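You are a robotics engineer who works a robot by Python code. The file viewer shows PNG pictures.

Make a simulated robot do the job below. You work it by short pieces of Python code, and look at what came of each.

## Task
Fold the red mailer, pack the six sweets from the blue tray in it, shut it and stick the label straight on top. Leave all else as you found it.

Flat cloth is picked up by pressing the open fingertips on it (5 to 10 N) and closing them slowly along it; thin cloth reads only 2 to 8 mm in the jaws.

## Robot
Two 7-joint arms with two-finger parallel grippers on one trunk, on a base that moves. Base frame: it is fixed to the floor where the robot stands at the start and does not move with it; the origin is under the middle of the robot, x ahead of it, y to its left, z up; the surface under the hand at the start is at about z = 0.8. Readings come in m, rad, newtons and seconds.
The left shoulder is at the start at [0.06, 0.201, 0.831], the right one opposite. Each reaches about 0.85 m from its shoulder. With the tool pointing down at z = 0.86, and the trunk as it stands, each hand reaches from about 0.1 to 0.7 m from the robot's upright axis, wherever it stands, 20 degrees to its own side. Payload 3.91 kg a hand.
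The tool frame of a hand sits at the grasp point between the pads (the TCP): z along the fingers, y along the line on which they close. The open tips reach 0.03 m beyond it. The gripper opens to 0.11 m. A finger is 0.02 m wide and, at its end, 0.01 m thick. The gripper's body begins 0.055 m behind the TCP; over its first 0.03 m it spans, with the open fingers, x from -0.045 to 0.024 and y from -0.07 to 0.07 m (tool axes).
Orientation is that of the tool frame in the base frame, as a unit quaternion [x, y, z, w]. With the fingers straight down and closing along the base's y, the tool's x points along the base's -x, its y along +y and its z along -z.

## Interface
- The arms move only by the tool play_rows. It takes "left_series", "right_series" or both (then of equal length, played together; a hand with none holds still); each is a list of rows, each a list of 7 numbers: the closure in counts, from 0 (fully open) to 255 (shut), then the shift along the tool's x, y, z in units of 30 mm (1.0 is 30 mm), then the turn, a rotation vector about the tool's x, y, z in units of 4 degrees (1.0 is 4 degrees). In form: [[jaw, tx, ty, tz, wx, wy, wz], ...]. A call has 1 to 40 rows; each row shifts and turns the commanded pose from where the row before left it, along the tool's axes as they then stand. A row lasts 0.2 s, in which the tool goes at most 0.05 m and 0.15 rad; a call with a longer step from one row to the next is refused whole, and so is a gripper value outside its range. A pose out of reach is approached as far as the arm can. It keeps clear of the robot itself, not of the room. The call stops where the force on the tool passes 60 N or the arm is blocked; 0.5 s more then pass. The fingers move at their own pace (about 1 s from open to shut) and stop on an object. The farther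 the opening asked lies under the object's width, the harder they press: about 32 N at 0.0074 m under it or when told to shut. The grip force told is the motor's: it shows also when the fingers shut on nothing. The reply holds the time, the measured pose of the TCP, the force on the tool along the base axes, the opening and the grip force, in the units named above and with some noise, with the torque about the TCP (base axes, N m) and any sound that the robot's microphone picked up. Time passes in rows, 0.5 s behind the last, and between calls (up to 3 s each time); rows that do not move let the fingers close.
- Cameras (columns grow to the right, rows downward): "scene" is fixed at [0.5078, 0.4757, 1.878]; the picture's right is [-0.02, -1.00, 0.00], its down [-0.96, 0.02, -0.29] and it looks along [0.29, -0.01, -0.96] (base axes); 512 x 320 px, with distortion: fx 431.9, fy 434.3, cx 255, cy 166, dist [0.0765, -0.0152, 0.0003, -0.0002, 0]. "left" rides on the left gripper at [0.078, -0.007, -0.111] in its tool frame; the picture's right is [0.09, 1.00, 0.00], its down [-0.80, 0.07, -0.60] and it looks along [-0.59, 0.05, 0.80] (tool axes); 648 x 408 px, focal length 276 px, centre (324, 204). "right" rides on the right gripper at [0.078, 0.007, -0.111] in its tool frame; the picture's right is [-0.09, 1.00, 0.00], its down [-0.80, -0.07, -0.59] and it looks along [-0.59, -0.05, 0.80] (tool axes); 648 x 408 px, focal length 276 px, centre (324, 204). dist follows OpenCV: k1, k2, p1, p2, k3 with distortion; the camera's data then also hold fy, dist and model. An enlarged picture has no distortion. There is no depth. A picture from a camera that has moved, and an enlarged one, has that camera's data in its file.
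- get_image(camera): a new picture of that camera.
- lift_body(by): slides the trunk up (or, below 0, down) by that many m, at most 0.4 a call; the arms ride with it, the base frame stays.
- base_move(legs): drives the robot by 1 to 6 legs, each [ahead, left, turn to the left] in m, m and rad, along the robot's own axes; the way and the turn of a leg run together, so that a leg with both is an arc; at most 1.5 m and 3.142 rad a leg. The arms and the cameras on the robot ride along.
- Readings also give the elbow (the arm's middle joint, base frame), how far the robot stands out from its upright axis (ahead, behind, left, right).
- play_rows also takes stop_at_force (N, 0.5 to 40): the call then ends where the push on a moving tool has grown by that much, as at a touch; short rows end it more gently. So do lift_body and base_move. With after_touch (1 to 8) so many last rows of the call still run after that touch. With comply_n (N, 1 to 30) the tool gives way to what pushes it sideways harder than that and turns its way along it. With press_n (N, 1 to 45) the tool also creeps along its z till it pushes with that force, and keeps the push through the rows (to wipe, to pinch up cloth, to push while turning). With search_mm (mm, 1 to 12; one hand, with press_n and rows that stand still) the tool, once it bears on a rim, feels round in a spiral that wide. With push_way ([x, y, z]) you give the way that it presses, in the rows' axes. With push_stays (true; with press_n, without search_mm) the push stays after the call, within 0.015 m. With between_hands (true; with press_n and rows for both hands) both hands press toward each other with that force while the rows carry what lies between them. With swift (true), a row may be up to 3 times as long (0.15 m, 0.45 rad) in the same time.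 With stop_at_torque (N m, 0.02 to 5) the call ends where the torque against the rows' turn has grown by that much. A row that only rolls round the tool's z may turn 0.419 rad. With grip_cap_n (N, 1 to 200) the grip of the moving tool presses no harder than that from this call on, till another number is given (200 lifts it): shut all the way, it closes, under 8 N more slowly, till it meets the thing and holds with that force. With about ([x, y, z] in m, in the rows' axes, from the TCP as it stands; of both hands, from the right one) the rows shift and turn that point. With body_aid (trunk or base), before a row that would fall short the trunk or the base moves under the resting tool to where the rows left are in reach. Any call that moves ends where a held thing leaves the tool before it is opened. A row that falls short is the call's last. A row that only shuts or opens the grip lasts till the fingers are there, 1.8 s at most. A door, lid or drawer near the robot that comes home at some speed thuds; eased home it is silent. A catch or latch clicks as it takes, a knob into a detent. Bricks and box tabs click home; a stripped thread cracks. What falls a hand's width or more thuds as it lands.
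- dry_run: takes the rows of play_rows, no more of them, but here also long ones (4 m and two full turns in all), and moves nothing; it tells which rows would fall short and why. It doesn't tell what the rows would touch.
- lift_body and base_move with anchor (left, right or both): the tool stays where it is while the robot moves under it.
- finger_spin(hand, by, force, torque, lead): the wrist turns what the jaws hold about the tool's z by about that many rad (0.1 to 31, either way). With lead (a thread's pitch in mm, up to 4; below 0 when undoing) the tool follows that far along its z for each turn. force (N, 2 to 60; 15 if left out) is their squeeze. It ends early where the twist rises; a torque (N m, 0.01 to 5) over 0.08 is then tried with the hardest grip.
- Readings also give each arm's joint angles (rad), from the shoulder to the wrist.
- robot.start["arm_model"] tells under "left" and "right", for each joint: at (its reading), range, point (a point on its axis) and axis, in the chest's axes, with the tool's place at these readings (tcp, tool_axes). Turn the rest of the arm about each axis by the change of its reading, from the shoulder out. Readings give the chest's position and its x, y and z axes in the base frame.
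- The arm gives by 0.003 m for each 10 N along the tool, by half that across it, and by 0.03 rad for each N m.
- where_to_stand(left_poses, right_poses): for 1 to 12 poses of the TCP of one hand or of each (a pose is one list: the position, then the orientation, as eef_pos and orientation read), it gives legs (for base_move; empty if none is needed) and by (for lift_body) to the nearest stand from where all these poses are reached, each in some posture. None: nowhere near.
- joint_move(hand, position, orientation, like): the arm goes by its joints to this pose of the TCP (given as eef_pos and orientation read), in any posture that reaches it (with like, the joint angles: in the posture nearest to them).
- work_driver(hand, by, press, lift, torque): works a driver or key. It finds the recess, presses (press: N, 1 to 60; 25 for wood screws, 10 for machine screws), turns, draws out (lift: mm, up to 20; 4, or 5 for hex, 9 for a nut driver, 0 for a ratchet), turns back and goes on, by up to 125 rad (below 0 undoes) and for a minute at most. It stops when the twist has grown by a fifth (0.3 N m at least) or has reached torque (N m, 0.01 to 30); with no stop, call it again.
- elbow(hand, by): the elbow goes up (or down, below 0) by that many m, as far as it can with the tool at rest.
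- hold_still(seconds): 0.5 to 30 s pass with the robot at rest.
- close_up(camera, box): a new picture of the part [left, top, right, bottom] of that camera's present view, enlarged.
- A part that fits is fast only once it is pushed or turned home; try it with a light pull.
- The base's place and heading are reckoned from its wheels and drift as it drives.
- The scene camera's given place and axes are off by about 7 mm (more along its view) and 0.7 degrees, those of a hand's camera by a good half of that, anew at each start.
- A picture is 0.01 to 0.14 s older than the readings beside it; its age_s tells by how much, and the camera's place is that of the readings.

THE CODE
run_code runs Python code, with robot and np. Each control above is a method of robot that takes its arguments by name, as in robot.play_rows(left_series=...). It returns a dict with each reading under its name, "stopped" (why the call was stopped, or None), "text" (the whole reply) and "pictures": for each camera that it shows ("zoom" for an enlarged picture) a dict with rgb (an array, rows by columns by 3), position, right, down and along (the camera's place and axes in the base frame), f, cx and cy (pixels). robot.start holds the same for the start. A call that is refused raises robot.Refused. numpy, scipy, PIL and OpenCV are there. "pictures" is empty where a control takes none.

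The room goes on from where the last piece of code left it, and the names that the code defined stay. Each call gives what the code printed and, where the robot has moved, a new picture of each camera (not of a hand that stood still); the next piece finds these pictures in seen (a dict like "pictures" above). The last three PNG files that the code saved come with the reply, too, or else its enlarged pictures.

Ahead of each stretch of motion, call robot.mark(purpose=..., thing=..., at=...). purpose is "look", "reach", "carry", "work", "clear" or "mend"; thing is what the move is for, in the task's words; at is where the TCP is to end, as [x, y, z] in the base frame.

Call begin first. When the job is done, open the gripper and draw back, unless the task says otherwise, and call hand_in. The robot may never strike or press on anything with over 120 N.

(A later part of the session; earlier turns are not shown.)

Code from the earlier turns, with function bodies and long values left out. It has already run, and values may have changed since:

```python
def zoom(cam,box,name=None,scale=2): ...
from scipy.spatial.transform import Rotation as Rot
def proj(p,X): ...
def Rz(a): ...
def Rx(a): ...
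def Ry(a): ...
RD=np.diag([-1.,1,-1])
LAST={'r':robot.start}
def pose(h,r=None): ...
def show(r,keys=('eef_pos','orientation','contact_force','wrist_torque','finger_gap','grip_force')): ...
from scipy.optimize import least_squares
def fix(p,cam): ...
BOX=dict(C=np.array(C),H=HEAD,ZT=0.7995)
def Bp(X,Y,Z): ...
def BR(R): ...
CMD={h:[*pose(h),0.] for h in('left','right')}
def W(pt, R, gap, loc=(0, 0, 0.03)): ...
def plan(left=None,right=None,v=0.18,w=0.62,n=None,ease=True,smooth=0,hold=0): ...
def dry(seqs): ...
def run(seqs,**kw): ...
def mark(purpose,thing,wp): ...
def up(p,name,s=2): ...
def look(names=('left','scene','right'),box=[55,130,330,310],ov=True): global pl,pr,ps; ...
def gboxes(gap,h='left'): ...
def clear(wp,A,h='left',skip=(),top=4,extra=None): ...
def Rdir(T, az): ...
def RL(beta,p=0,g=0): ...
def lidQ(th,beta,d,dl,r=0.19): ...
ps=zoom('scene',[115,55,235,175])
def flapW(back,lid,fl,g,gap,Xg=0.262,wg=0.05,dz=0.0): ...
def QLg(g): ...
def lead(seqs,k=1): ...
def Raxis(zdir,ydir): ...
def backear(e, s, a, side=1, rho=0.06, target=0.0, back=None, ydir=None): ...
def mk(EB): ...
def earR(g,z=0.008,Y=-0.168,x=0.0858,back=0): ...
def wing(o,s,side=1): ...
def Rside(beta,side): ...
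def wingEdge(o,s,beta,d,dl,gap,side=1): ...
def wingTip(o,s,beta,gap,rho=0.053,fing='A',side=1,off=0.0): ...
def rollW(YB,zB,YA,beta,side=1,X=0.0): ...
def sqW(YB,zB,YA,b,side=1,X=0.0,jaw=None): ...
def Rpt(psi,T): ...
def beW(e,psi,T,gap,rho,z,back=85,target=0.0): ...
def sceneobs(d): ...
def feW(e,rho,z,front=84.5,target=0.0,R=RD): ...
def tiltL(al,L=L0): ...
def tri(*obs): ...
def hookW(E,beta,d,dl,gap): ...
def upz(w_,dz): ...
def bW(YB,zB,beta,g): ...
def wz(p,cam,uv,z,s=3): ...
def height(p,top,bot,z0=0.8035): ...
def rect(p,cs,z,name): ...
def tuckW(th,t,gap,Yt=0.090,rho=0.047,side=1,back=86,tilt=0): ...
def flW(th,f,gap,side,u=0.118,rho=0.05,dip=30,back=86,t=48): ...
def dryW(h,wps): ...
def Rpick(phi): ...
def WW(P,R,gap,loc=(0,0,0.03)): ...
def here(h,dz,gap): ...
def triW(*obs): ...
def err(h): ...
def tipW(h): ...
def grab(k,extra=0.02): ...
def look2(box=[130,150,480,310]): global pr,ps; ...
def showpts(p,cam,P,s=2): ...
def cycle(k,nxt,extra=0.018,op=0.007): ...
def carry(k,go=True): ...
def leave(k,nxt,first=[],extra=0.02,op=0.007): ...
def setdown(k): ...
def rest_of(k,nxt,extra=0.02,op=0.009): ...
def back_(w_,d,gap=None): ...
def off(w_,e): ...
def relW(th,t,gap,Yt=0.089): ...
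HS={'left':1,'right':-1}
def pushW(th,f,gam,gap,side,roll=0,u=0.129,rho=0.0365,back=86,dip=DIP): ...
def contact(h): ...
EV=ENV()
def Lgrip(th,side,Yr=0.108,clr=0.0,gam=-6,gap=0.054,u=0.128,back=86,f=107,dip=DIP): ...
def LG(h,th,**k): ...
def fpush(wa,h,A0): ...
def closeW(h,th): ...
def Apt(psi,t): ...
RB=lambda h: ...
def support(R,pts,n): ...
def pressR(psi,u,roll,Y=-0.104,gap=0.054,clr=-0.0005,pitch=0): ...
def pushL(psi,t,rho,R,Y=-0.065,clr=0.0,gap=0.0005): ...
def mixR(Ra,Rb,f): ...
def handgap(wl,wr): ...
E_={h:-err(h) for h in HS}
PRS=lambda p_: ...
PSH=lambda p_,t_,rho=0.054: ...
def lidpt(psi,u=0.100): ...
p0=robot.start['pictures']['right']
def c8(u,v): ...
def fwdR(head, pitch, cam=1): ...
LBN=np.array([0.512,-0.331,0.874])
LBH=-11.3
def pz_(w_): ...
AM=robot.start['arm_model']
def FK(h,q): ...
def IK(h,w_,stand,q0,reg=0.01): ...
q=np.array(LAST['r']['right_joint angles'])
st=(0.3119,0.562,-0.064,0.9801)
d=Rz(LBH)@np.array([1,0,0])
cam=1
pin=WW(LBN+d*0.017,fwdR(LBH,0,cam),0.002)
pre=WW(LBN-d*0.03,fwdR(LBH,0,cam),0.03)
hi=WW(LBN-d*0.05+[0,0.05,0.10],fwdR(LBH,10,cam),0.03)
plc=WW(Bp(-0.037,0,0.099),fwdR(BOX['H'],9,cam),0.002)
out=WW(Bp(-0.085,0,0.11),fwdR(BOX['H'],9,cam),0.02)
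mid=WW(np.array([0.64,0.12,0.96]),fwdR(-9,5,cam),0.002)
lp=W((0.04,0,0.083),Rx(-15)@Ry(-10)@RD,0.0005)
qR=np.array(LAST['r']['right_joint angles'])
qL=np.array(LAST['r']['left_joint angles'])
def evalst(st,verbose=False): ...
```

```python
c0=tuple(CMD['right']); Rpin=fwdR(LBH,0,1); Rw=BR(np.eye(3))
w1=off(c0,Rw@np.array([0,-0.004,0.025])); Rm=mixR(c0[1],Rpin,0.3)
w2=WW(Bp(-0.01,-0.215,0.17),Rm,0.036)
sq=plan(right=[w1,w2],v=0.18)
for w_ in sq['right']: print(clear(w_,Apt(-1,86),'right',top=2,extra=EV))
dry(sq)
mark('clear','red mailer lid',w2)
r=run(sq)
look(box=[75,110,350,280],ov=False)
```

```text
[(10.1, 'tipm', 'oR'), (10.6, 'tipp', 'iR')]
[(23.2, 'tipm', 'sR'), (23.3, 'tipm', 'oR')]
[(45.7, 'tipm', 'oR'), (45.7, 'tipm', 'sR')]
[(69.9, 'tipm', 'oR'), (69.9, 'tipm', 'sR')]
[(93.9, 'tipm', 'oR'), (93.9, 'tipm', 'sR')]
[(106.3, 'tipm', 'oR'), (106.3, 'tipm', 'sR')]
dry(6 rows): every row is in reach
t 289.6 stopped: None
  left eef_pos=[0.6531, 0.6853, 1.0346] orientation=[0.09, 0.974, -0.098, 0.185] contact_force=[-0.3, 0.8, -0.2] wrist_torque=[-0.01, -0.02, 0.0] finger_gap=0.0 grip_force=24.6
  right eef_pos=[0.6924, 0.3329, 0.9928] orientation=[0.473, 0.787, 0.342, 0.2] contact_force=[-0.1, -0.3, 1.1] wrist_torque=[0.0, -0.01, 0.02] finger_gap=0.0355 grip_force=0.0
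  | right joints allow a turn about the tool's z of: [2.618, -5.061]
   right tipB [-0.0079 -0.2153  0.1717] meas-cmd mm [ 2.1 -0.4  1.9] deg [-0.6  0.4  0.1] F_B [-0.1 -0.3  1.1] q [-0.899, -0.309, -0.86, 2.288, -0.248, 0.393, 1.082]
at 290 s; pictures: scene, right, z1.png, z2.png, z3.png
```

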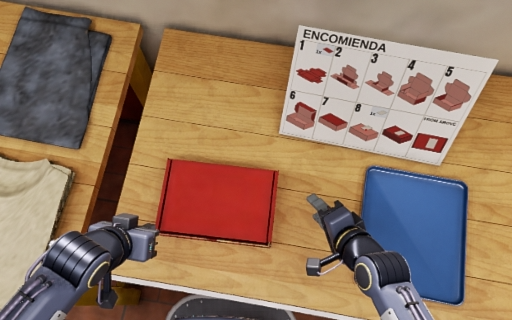

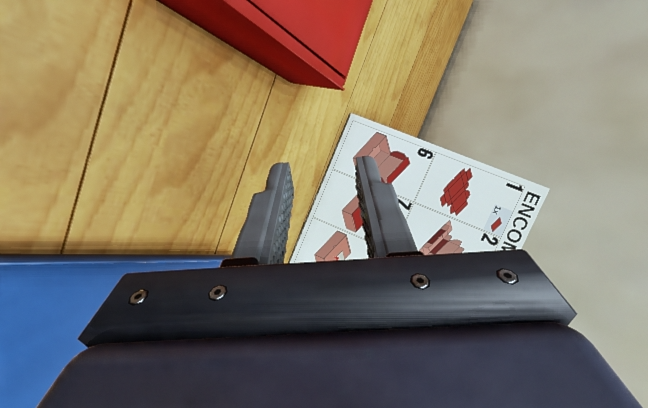

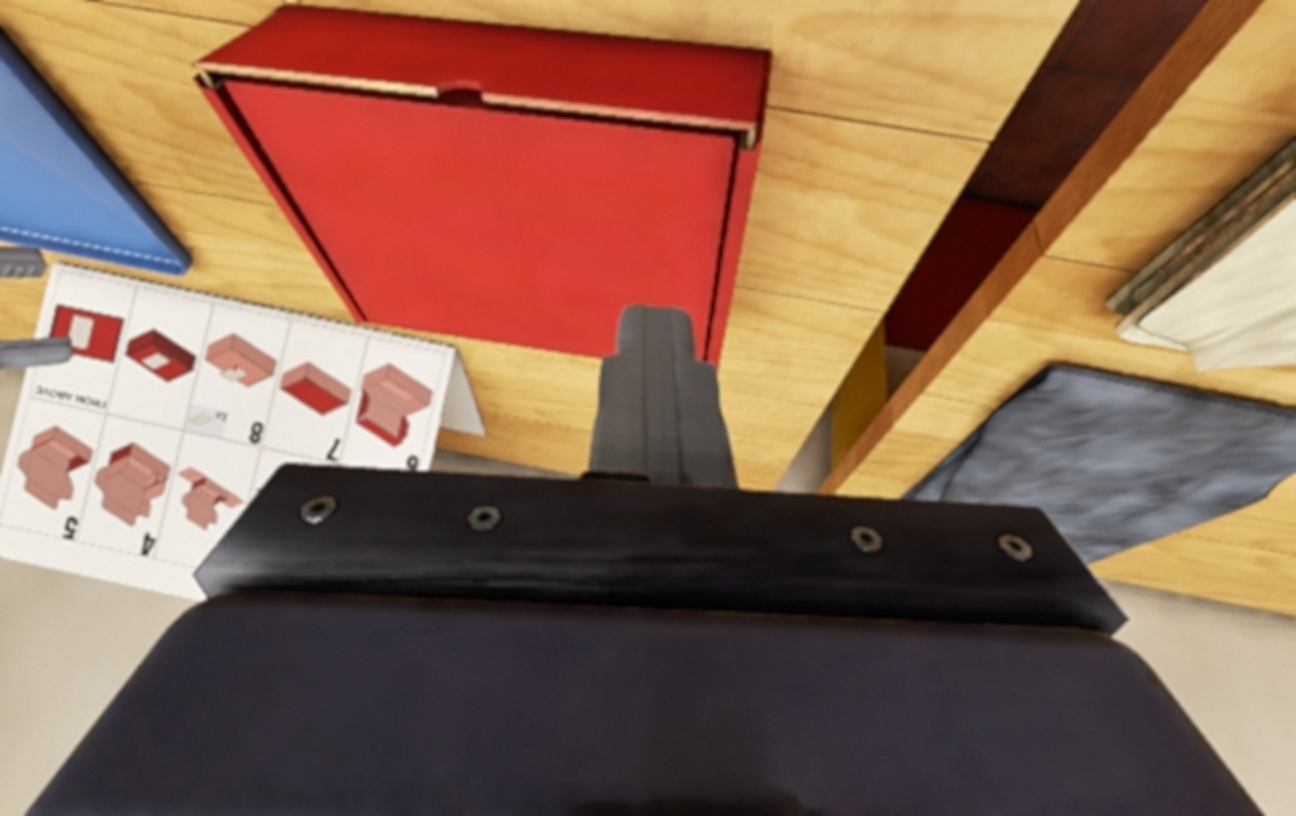

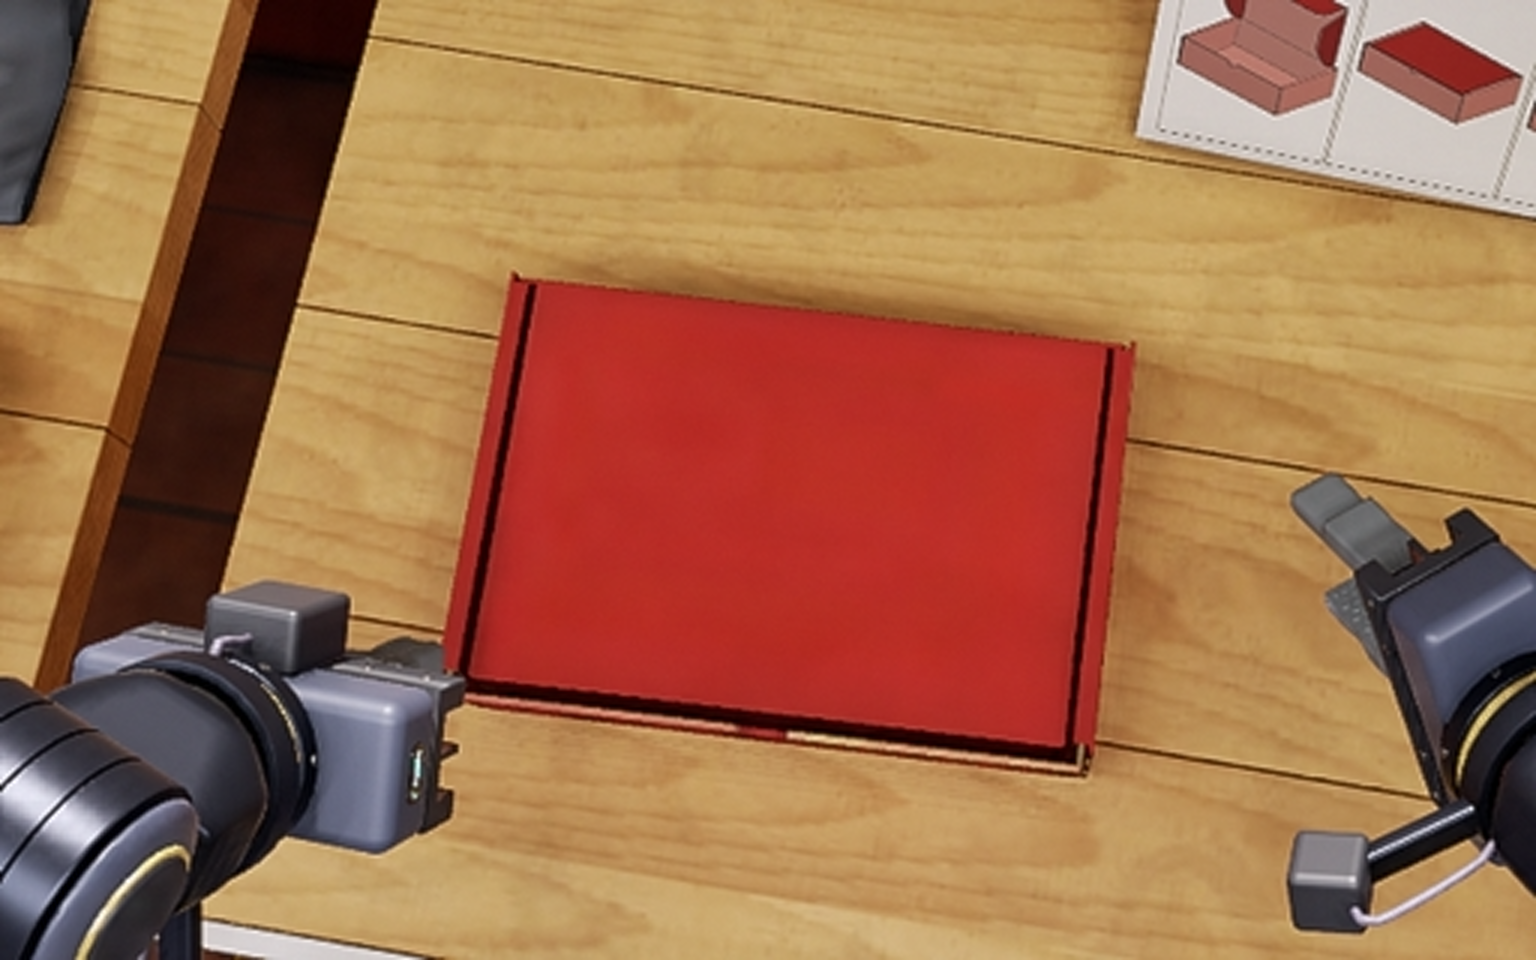

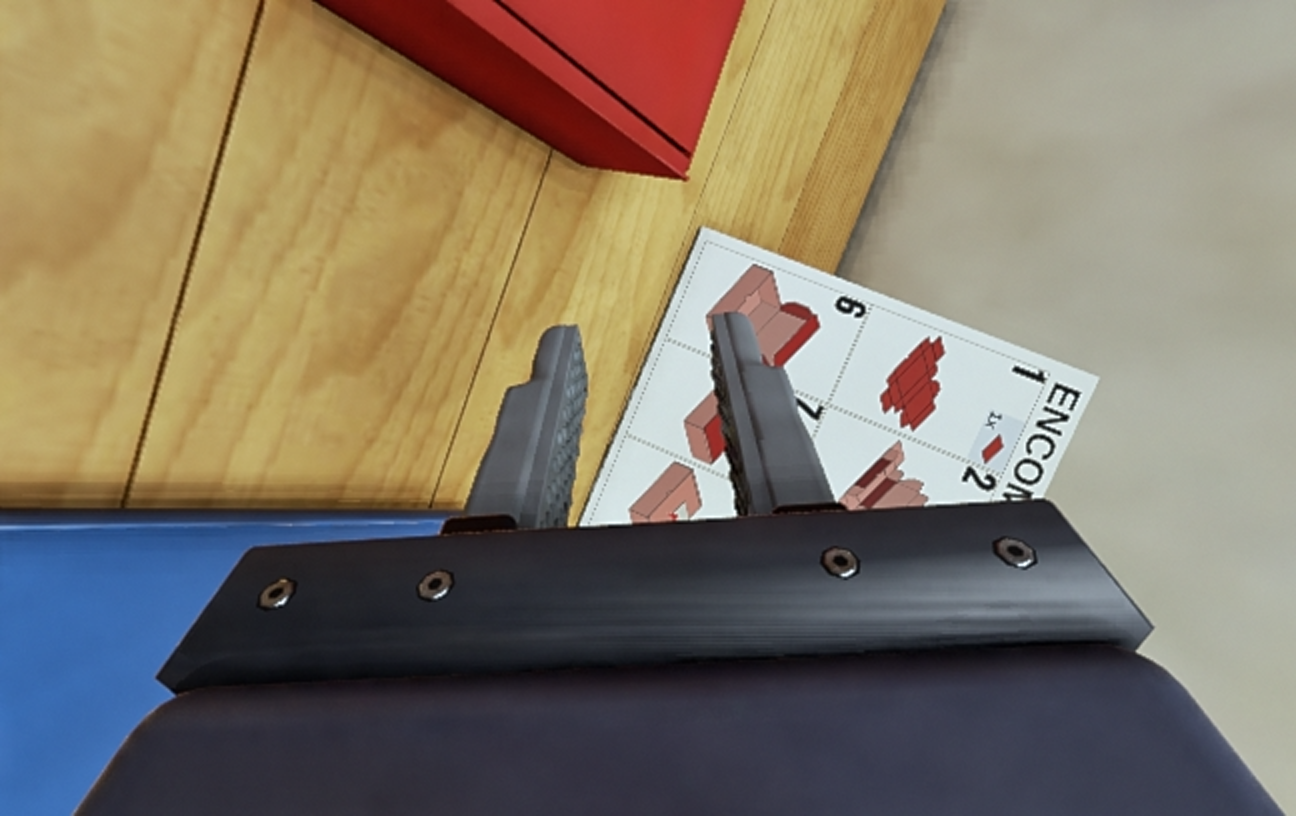

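```python
LIDS=np.array([wz(ps,'scene',uv,0.8005+0.083,3) for uv in((537,283),(1108,347),(1063,748),(470,676))]); print(np.round(LIDS,4),np.round(LIDS.mean(0),4))
for a,b in((0,1),(3,2),(3,0),(2,1)): d_=LIDS[b]-LIDS[a]; print(np.round(np.linalg.norm(d_),4),np.round(np.degrees(np.arctan2(d_[1],d_[0])),2))
x,y,hd=LAST['r']['robot x, y, heading']; dd=Rz(-np.degrees(hd))@np.array([0.10-x,0.35-y,0]); print(dd)
eb={h:err(h) for h in HS}
robot.mark(purpose='reach',thing='label',at=[0.48,0.12,0.99])
r=robot.base_move(legs=[[float(dd[0]),float(dd[1]),0.0]]); LAST['r']=r; show(r); print(r['robot x, y, heading'],r['stands out'],r['chest position'])
for h in HS:
    p_,R_=pose(h); CMD[h][0]=p_-eb[h]; CMD[h][1]=R_
```

```text
[[0.8507 0.6655 0.8835]
 [0.817  0.4206 0.8835]
 [0.6471 0.4448 0.8835]
 [0.6815 0.6869 0.8835]] [0.7491 0.5545 0.8835]
0.2472 -97.82
0.2445 -98.08
0.1705 -7.2
0.1716 -8.11
[-0.19790744 -0.22511832  0.        ]
t 291.7 stopped: None
  left eef_pos=[0.4464, 0.4801, 1.0333] orientation=[0.086, 0.974, -0.097, 0.185] contact_force=[0.5, 0.7, 0.0] wrist_torque=[0.01, -0.01, -0.04] finger_gap=0.0 grip_force=25.4
  right eef_pos=[0.4863, 0.1295, 0.9925] orientation=[0.47, 0.789, 0.343, 0.197] contact_force=[0.6, -0.6, -0.3] wrist_torque=[-0.03, 0.0, 0.01] finger_gap=0.0355 grip_force=0.1
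[0.1072, 0.3564, -0.045] [0.432, 0.287, 0.402, 0.462] [0.1066, 0.3563, 0.9786]
at 292 s; pictures: scene, right, left
```

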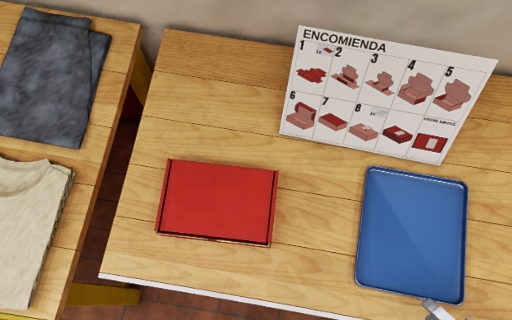

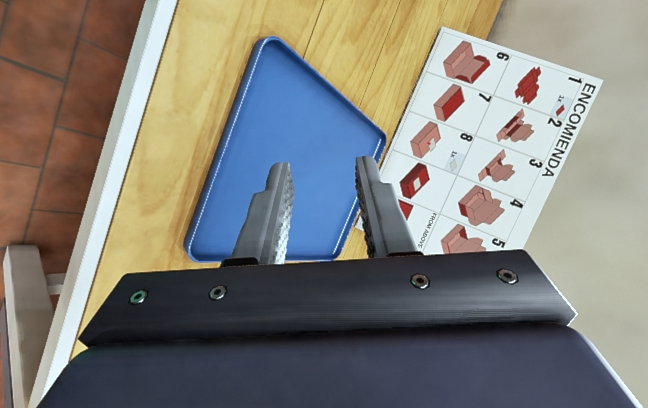

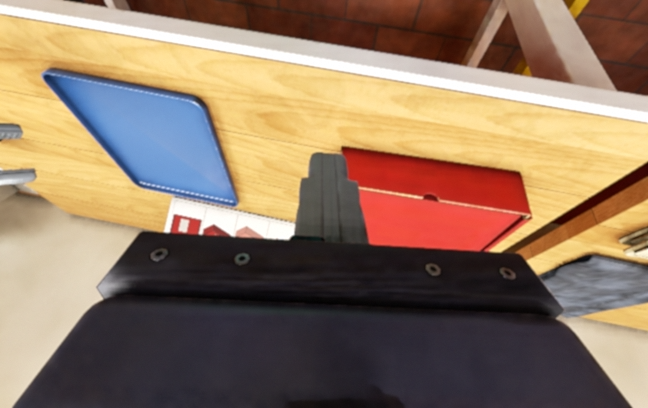

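```python
d=Rz(LBH)@np.array([1,0,0]); lft=Rz(LBH)@np.array([0,1,0])
hi=WW(LBN-d*0.04+lft*0.015+[0,0,0.075],fwdR(LBH,8,1),0.03)
c0=tuple(CMD['right']); m1=WW(np.array([0.50,-0.10,0.965]),mixR(c0[1],hi[1],0.5),0.033)
sq=plan(right=[m1,hi],v=0.2)
dry(sq)
st=(0.1072-0.002,0.3564-0.0035,-0.045,0.9786); q=np.array(r['right_joint angles'])
for w_ in sq['right'][1::2]:
    q,e,el=IK('right',w_,st,q,reg=0.03); print(np.round(q,2),round(e,3),np.round(el,2))
```

```text
dry(12 rows): every row is in reach
[-0.83 -0.44 -0.96  2.3  -0.31  0.36  0.99] 0.0 [ 0.05 -0.05  1.23]
[-0.83 -0.61 -1.13  2.24 -0.38  0.33  0.86] 0.0 [ 0.01 -0.08  1.19]
[-0.86 -0.78 -1.27  2.14 -0.42  0.32  0.75] 0.0 [-0.01 -0.1   1.14]
[-0.89 -0.95 -1.36  2.01 -0.45  0.3   0.64] 0.0 [-0.03 -0.11  1.09]
[-0.93 -1.13 -1.4   1.86 -0.46  0.28  0.53] 0.0 [-0.04 -0.12  1.03]
[-0.98 -1.25 -1.4   1.72 -0.43  0.28  0.43] 0.0 [-0.04 -0.13  0.99]
at 292 s; pictures: scene
```

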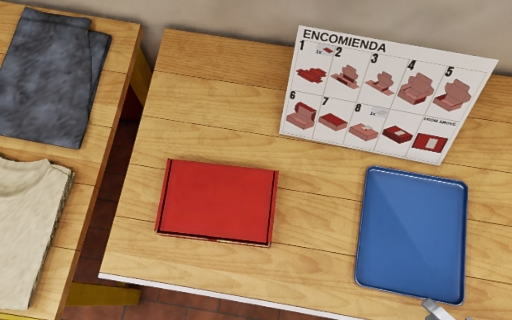

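```python
lift=WW(LBN-d*0.03+[0,0,0.06],fwdR(LBH,0,1),0.002); mid=WW(np.array([0.63,0.10,0.97]),fwdR(-9,5,1),0.002); ab=WW(Bp(-0.04,0,0.14),fwdR(BOX['H'],9,1),0.002)
dryW('right',sq['right']+[pre,pin,lift,mid,ab,plc,out])
```

```text
right 19 right hand would fall short: row 17, 18, 19 (row 17: joint 1, 2 at its end (1 is at the shoulder); short by 0.419 m and 0.052 rad; another posture of the arm reaches the last pose; with body_aid the robot looks for a place from which the rows are in reach)
at 292 s; pictures: scene
```

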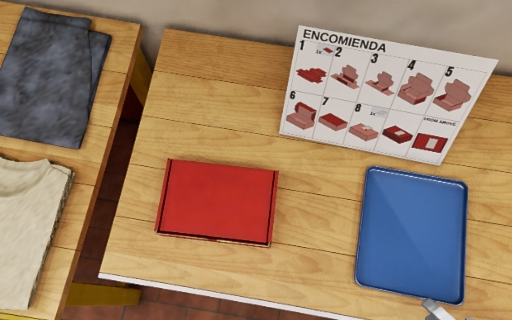

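```python
def fine(h,wps,start):
    sv=list(CMD[h]); CMD[h]=list(start); o=plan(**{h:wps},v=0.4,w=1.2,ease=False)[h]; CMD[h]=sv; return o
tail=[pre,pin,lift]+fine('right',[mid,ab],lift)+[plc,out]
for P1,f in (((0.56,-0.04,0.95),0.75),((0.60,-0.02,0.95),0.8),((0.62,0.0,0.94),0.9),((0.64,-0.05,0.94),0.8)):
    m1=WW(np.array(P1),mixR(c0[1],hi[1],f),0.033)
    s_=plan(right=[m1,hi],v=0.2)
    q=np.array(r['right_joint angles'])
    for w_ in s_['right']: q,e,el=IK('right',w_,st,q,reg=0.03)
    print(P1,np.round(q,2),np.round(el,2)); dryW('right',s_['right']+tail)
```

```text
(0.56, -0.04, 0.95) [-0.99 -1.27 -1.37  1.72 -0.54  0.29  0.53] [-0.04 -0.13  0.98]
right 31 right hand would fall short: row 24, 25, 26, 27, 28, 29, 30, 31 (row 24: joint 1, 2 at its end (1 is at the shoulder); short by 0.037 m and 0.0 rad; another posture of the arm reaches the last pose; with body_aid the robot looks for a place from which the rows are in reach)
(0.6, -0.02, 0.95) [-0.99 -1.27 -1.38  1.72 -0.52  0.29  0.51] [-0.04 -0.13  0.98]
right 32 right hand would fall short: row 25, 26, 27, 28, 29, 30, 31, 32 (row 25: joint 1, 2 at its end (1 is at the shoulder); short by 0.037 m and 0.0 rad; another posture of the arm reaches the last pose; with body_aid the robot looks for a place from which the rows are in reach)
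(0.62, 0.0, 0.94) [-0.99 -1.25 -1.39  1.72 -0.45  0.28  0.45] [-0.04 -0.13  0.99]
right 34 right hand would fall short: row 27, 28, 29, 30, 31, 32, 33, 34 (row 27: joint 1, 2 at its end (1 is at the shoulder); short by 0.037 m and 0.0 rad; another posture of the arm reaches the last pose; with body_aid the robot looks for a place from which the rows are in reach)
(0.64, -0.05, 0.94) [-0.98 -1.25 -1.39  1.72 -0.45  0.28  0.45] [-0.04 -0.13  0.99]
right 32 right hand would fall short: row 25, 26, 27, 28, 29, 30, 31, 32 (row 25: joint 1, 2 at its end (1 is at the shoulder); short by 0.037 m and 0.0 rad; another posture of the arm reaches the last pose; with body_aid the robot looks for a place from which the rows are in reach)
at 292 s; pictures: scene
```

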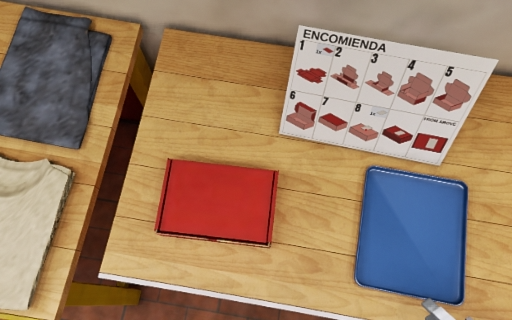

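```python
qn=np.array(r['right_joint angles']); Rc=Rz(np.degrees(st[2])); oc=np.array([st[0]+0.0015,st[1]+0.0035,st[3]])
def FKW(h,q):
    p_,R_,pts=FK(h,q); return Rc@p_+oc,Rc@R_,[Rc@x+oc for x in pts]
def lowest(p_,R_,h='right',gap=0.035):
    o=[]
    for n,(c,hs) in gboxes(gap,h).items(): o.append(((p_+R_@np.array(c))[2]-np.abs(R_[2])@np.array(hs),n))
    return min(o)
def simIK(q,wps):
    rg=np.array(AM['right']['range']); m=9; E=0
    for w_ in wps:
        q,e,el=IK('right',w_,st,q,reg=0.05); m=min(m,np.minimum(q-rg[:,0],rg[:,1]-q).min()); E=max(E,e)
    return round(m,2),round(E,3),np.round(q,2)
for seed in ([0.46,0.38,-0.96,1.91,-1.22,-1.35,2.27],[0.9,0.5,-0.4,1.9,-1.0,-1.5,2.0],[0.0,0.3,-1.4,1.9,-1.3,-1.3,2.3],[1.2,0.8,0.0,1.9,-0.7,-1.7,1.8]):
    qt,e,el=IK('right',hi,st,np.array(seed),reg=0.05); print('target',np.round(qt,2),round(e,4),'elbow',np.round(el,2),'after',simIK(qt,tail))
    o=[]
    for f in np.linspace(0,1,7):
        p_,R_,pts=FKW('right',qn+(qt-qn)*f); o.append((tuple(np.round(p_+R_[:,2]*0.03,2)),round(lowest(p_,R_)[0],3)))
    print('   ',[(tuple(float(x) for x in a),float(b)) for a,b in o])
```

```text
target [ 0.66  0.55 -0.88  1.72 -1.13 -1.46  2.32] 0.0009 elbow [ 0.29 -0.06  1.21] after (np.float64(0.24), np.float64(0.001), array([-0.94,  1.35,  0.14,  1.24,  1.18, -1.34,  0.65]))
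    [((0.51, 0.14, 0.97), 0.952), ((0.57, 0.02, 0.99), 0.967), ((0.59, -0.1, 1.01), 0.987), ((0.59, -0.19, 1.03), 0.985), ((0.57, -0.25, 1.02), 0.97), ((0.53, -0.29, 1.0), 0.94), ((0.48, -0.31, 0.95), 0.899)]
target [ 0.91  0.45 -0.51  1.72 -1.25 -1.31  2.26] 0.0011 elbow [ 0.24 -0.07  1.22] after (np.float64(0.24), np.float64(0.002), array([-0.82,  1.37,  0.33,  1.24,  1.02, -1.45,  0.6 ]))
    [((0.51, 0.14, 0.97), 0.952), ((0.57, 0.02, 1.0), 0.972), ((0.59, -0.09, 1.02), 0.994), ((0.59, -0.17, 1.03), 0.992), ((0.58, -0.24, 1.02), 0.973), ((0.54, -0.28, 0.99), 0.94), ((0.48, -0.31, 0.95), 0.899)]
target [ 0.54  0.65 -1.08  1.72 -1.04 -1.57  2.38] 0.0019 elbow [ 0.32 -0.05  1.2 ] after (np.float64(0.24), np.float64(0.001), array([-1.03,  1.34, -0.01,  1.24,  1.29, -1.25,  0.69]))
    [((0.51, 0.14, 0.97), 0.952), ((0.57, 0.01, 0.99), 0.963), ((0.59, -0.11, 1.01), 0.981), ((0.58, -0.2, 1.02), 0.98), ((0.56, -0.26, 1.02), 0.967), ((0.53, -0.3, 1.0), 0.939), ((0.48, -0.31, 0.95), 0.9)]
target [ 1.11  0.42 -0.23  1.72 -1.32 -1.21  2.23] 0.0024 elbow [ 0.21 -0.08  1.23] after (np.float64(0.24), np.float64(0.002), array([-0.76,  1.4 ,  0.45,  1.24,  0.92, -1.52,  0.55]))
    [((0.51, 0.14, 0.97), 0.952), ((0.56, 0.03, 1.0), 0.975), ((0.59, -0.08, 1.02), 0.997), ((0.59, -0.16, 1.03), 0.993), ((0.58, -0.22, 1.02), 0.971), ((0.54, -0.27, 0.99), 0.937), ((0.48, -0.31, 0.95), 0.899)]
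at 292 s; pictures: none, as the robot has not moved
```

```python
mark('reach','label',hi)
pp=pz_(hi)
r=robot.joint_move(hand='right',position=pp[:3],orientation=pp[3:],like=[0.66,0.55,-0.88,1.72,-1.13,-1.46,2.32]); LAST['r']=r; show(r)
print(r['right_joint angles'],r['right_elbow'])
CMD['right'][0]=hi[0].copy(); CMD['right'][1]=hi[1].copy(); print('err',err('right'))
pr=robot.get_image(camera='right')['pictures']['right']; up(pr,'z1.png',2); pHI=pr
```

```text
t 295.4 stopped: None
  left eef_pos=[0.4462, 0.4771, 1.0346] orientation=[0.086, 0.974, -0.097, 0.186] contact_force=[-0.4, 0.1, 0.2] wrist_torque=[-0.01, -0.03, -0.01] finger_gap=0.0 grip_force=25.0
  right eef_pos=[0.4455, -0.3036, 0.9518] orientation=[0.585, 0.477, 0.415, 0.508] contact_force=[-0.7, 0.2, -0.3] wrist_torque=[0.0, -0.02, 0.01] finger_gap=0.0355 grip_force=0.0
[0.665, 0.55, -0.853, 1.724, -1.136, -1.452, 2.309] [0.2847, -0.0548, 1.2142]
err [-0.00108246 -0.00096824 -0.00137519]
at 295 s; pictures: scene, right, z1.png
```

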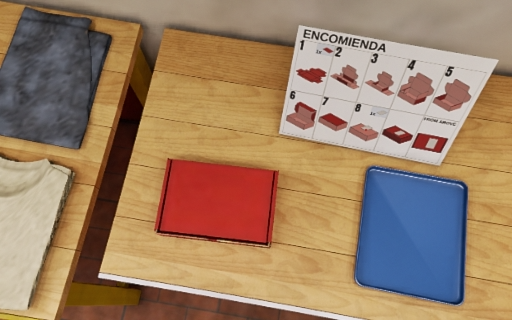

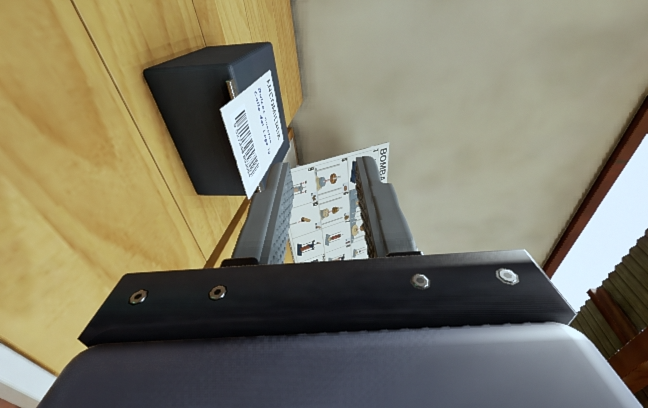

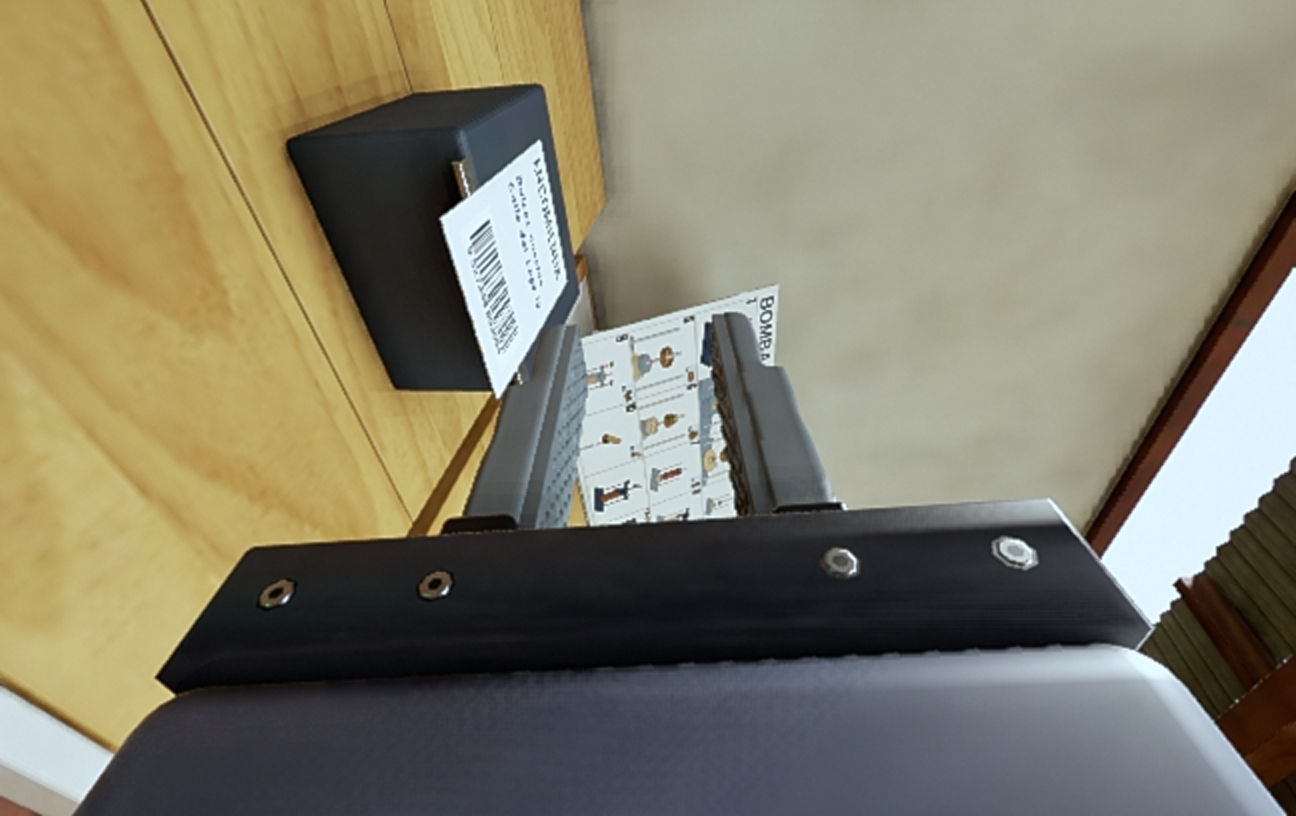

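```python
zH=zoom('right',[130,30,320,210],'z1.png',2); print(zH['rgb'].shape,zH['f'])
zH2=zoom('right',[195,60,305,205],'z2.png',2); print(zH2['rgb'].shape,zH2['f'])
```

```text
(408, 648, 3) 624.7
(408, 648, 3) 775.5
at 295 s; pictures: z1.png, z2.png
```

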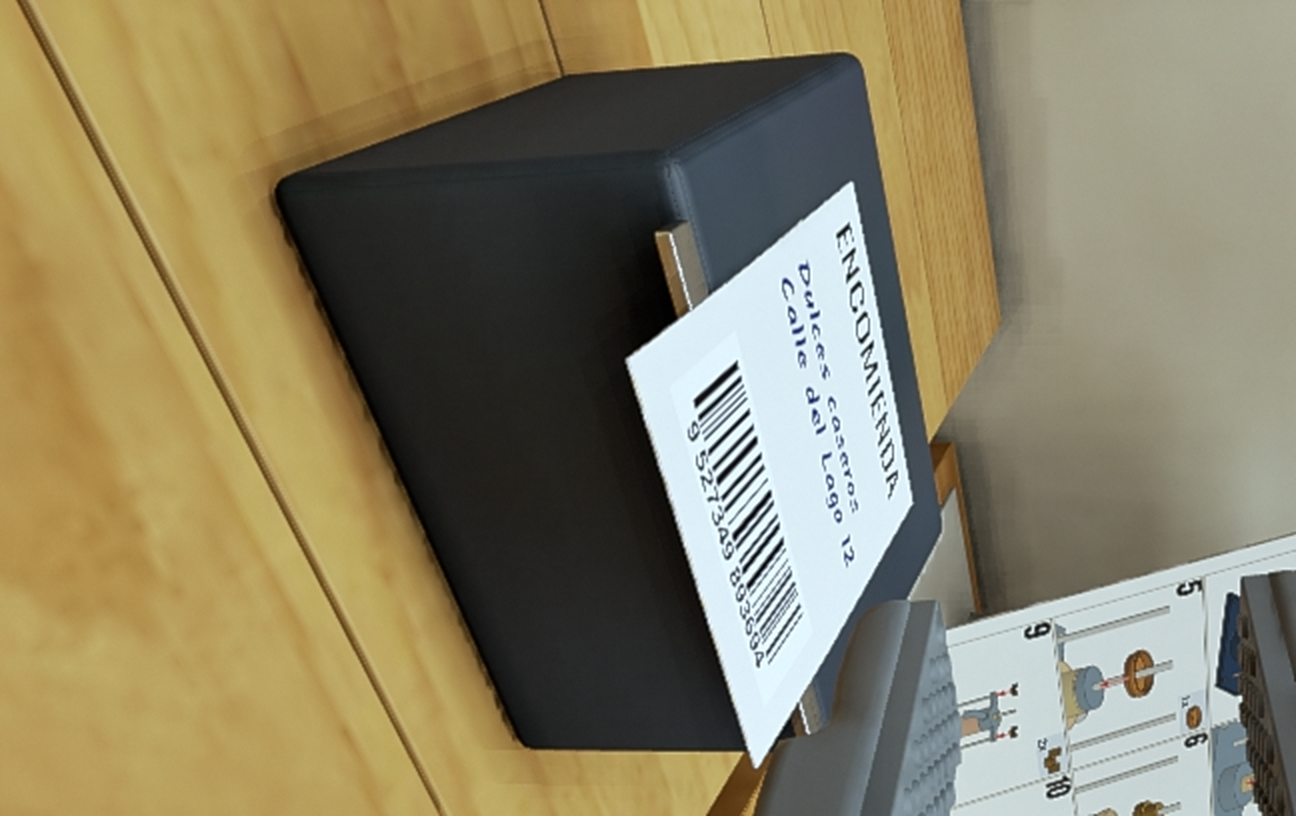

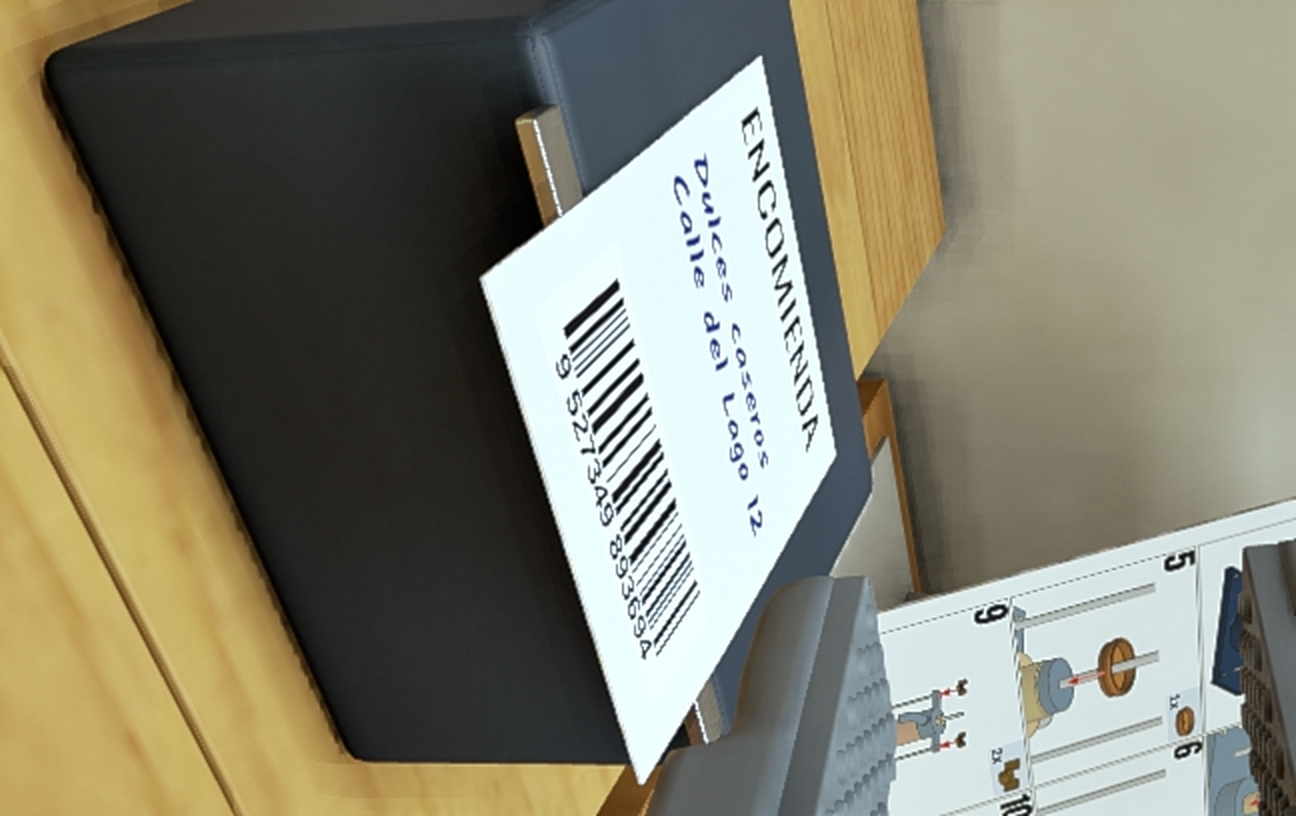

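```python
UV=dict(nl=(481,277),fl=(761,55),fr=(836,455),nr=(641,784),pl=(527,120),prr=(706,743))
print('base',np.round(wz(zH,'right',(272,183),0.8005,2),4),np.round(wz(zH,'right',(524,750),0.8005,2),4))
for z_ in (0.870,0.873,0.876,0.879):
    P={k:wz(zH2,'right',uv,z_,2) for k,uv in UV.items()}
    o=[]
    for a,b in(('nl','fl'),('nr','fr'),('nr','nl'),('fr','fl'),('prr','pl')): d_=P[b]-P[a]; o.append((round(float(np.linalg.norm(d_)),4),round(float(np.degrees(np.arctan2(d_[1],d_[0]))),1)))
    dd_=(P['fl']+P['fr']-P['nl']-P['nr']); dd_/=np.linalg.norm(dd_)
    print(z_,np.round((P['nl']+P['nr'])/2,4),o,'overhang',round(float(((P['pl']+P['prr'])/2-(P['nl']+P['nr'])/2)@dd_),4),'top corner',np.round(wz(zH,'right',(668,152),z_,2),4))
```

```text
base [ 0.5563 -0.2749  0.8005] [ 0.5339 -0.3909  0.8005]
0.87 [ 0.5183 -0.3319  0.87  ] [(0.121, -10.7), (0.1204, -11.0), (0.0791, 79.5), (0.0797, 79.1), (0.1016, 80.4)] overhang 0.0242 top corner [ 0.5616 -0.2764  0.87  ]
0.873 [ 0.5136 -0.3282  0.873 ] [(0.1175, -10.7), (0.117, -11.0), (0.0768, 79.5), (0.0774, 79.1), (0.0987, 80.4)] overhang 0.0235 top corner [ 0.5557 -0.2743  0.873 ]
0.876 [ 0.509  -0.3244  0.876 ] [(0.114, -10.7), (0.1135, -11.0), (0.0746, 79.5), (0.0751, 79.1), (0.0958, 80.4)] overhang 0.0228 top corner [ 0.5499 -0.2722  0.876 ]
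0.879 [ 0.5044 -0.3207  0.879 ] [(0.1105, -10.7), (0.11, -11.0), (0.0723, 79.5), (0.0728, 79.1), (0.0928, 80.4)] overhang 0.0221 top corner [ 0.544 -0.27   0.879]
at 295 s; pictures: none, as the robot has not moved
```

```python
LBN=np.array([0.5140,-0.3285,0.8728]); LBH=-10.8; d=Rz(LBH)@np.array([1,0,0]); lft=Rz(LBH)@np.array([0,1,0])
E_['right']=-err('right')
pre=off(WW(LBN-d*0.008+[0,0,0.003],fwdR(LBH,2.5,1),0.022),E_['right'])
m1=off(WW(LBN-d*0.028+lft*0.004+[0,0,0.022],fwdR(LBH,5,1),0.025),E_['right'])
sq=plan(right=[m1,pre],v=0.11)
print(lowest(pre[0],pre[1],gap=0.022)); dry(sq)
mark('reach','label',pre)
r=run(sq)
zP=zoom('right',[250,60,400,260],'z1.png',2); pr=robot.get_image(camera='right')['pictures']['right']; up(pr,'z2.png',2); print(pose('right')[0]+pose('right')[1][:,2]*0.03)
```

```text
(np.float64(0.8189418512167803), 'body')
dry(5 rows): every row is in reach
t 297.9 stopped: None
  left eef_pos=[0.4464, 0.477, 1.0346] orientation=[0.086, 0.974, -0.097, 0.186] contact_force=[-0.1, -0.6, 0.6] wrist_torque=[0.01, 0.01, 0.01] finger_gap=0.0 grip_force=24.4
  right eef_pos=[0.4775, -0.3215, 0.8778] orientation=[0.558, 0.459, 0.441, 0.532] contact_force=[0.3, -0.2, -0.3] wrist_torque=[-0.02, 0.02, -0.02] finger_gap=0.0223 grip_force=0.1
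  | right joints allow a turn about the tool's z of: [0.873, -6.283]
   right tipB [-0.1175 -0.9078  0.076 ] meas-cmd mm [-0.3 -1.1 -0.7] deg [ 0.2  0.  -0.1] F_B [ 0.3 -0.2 -0.3] q [0.789, 0.815, -0.717, 1.573, -0.944, -1.559, 2.217]
[ 0.5069292  -0.32716877  0.8764632 ]
at 298 s; pictures: scene, right, z1.png, z2.png
```

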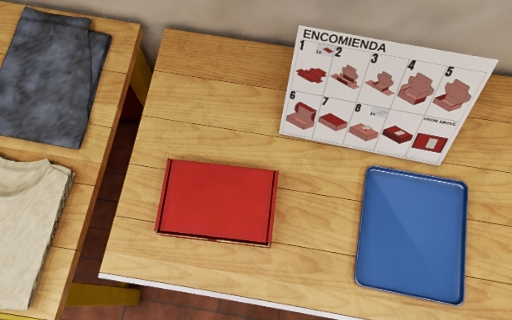

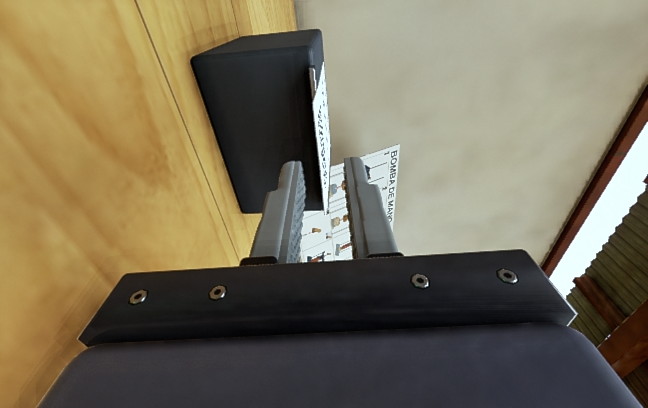

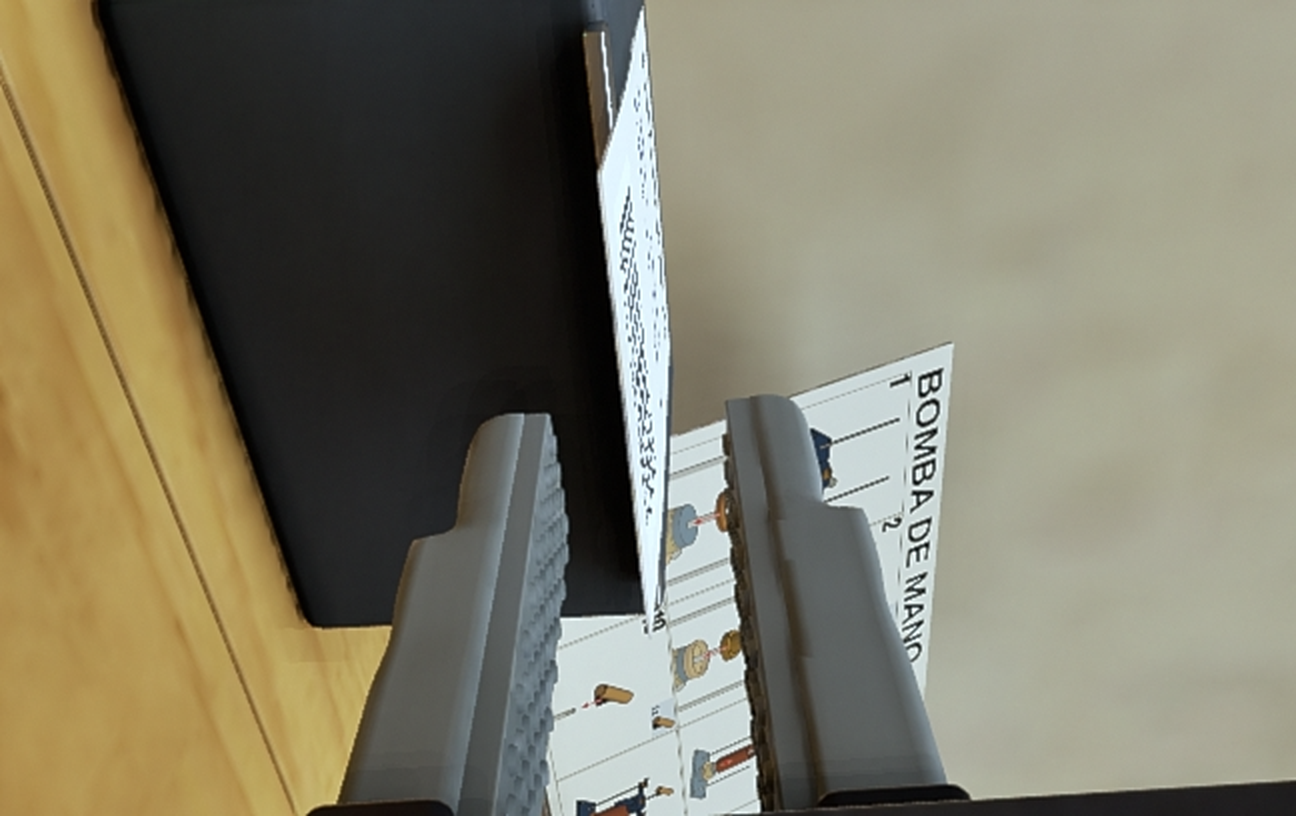

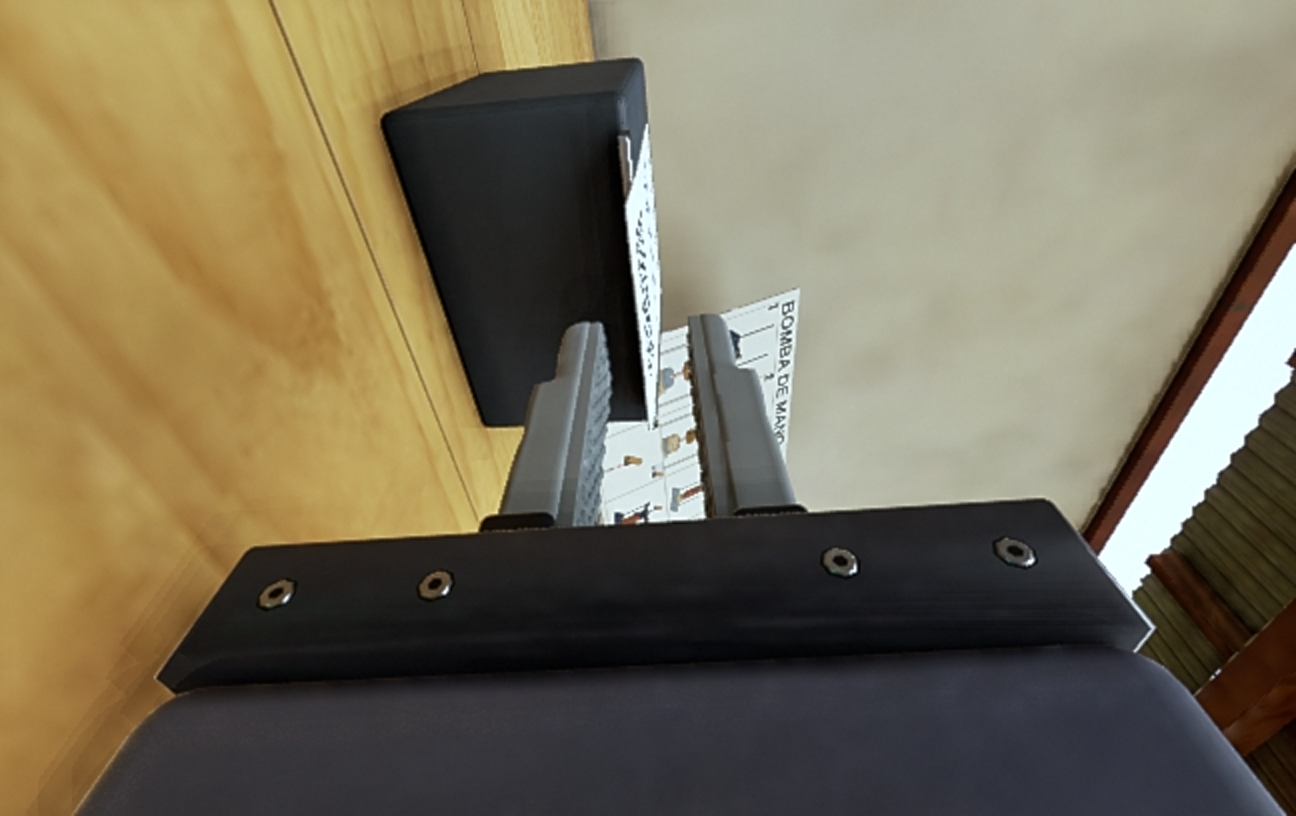

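```python
for k,uv in dict(nl=(598,173),fl=(642,8),nr=(647,632),pl=(600,33)).items():
    print(k,triW((zH2,'right',UV[k],2),(zP,'right',uv,2)))
p_,R_=pose('right'); pf=fix(zP,'right')
for y in(-0.0111,0.0111): print([np.round((proj(pf,p_+R_@np.array([x,y,0.03]))+0.5)*2-0.5) for x in(0.009,-0.009)])
print(np.round(R_,3))
```

```text
nl (array([ 0.5179, -0.289 ,  0.8747]), [0.0, 0.0])
fl (array([ 0.63  , -0.3102,  0.8752]), [0.5, 0.5])
nr (array([ 0.5058, -0.364 ,  0.874 ]), [0.7, 0.7])
pl (array([ 0.5422, -0.2814,  0.8746]), [0.2, 0.2])
[array([554., 413.]), array([571., 522.])]
[array([715., 400.]), array([721., 511.])]
[[ 0.189  0.043  0.981]
 [ 0.982 -0.012 -0.189]
 [ 0.004  0.999 -0.045]]
at 298 s; pictures: none, as the robot has not moved
```

```python
LBN=np.array([0.5119,-0.3265,0.8741]); LBH=-10.7; d=Rz(LBH)@np.array([1,0,0]); lft=Rz(LBH)@np.array([0,1,0])
E_['right']=-err('right')
pin=off(WW(LBN+d*0.016+[0,0,0.0006],fwdR(LBH,0.8,1),0.012),E_['right'])
sq=plan(right=[pin],n=3); sq['right']+=[(pin[0],pin[1],255)]*2
mark('reach','label',pin)
r=run(sq)
PINP=pose('right'); print('tip',PINP[0]+PINP[1][:,2]*0.03)
zP2=zoom('right',[250,60,400,260],'z1.png',2); pr=robot.get_image(camera='right')['pictures']['right']; up(pr,'z2.png',2)
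```

```text
t 299.8 stopped: None
  left eef_pos=[0.4464, 0.477, 1.0346] orientation=[0.086, 0.974, -0.097, 0.186] contact_force=[-0.3, 1.9, 0.0] wrist_torque=[0.01, -0.01, 0.02] finger_gap=0.0 grip_force=25.1
  right eef_pos=[0.4984, -0.323, 0.8764] orientation=[0.549, 0.454, 0.449, 0.539] contact_force=[0.7, 0.4, -0.3] wrist_torque=[-0.03, 0.01, 0.01] finger_gap=0.0001 grip_force=30.4
  | left_mean force: [0.07, -0.21, 0.08]
  | right_mean force: [-0.31, -0.18, -0.32]
  | right joints allow a turn about the tool's z of: [0.873, -6.283]
   right tipB [-0.0966 -0.9062  0.0754] meas-cmd mm [-0.  -0.2  0.6] deg [0.2 0.  0.1] F_B [ 0.6  0.5 -0.3] q [0.777, 0.84, -0.686, 1.531, -0.908, -1.531, 2.213]
tip [ 0.52788306 -0.32852589  0.87593798]
at 300 s; pictures: scene, right, z1.png, z2.png
```

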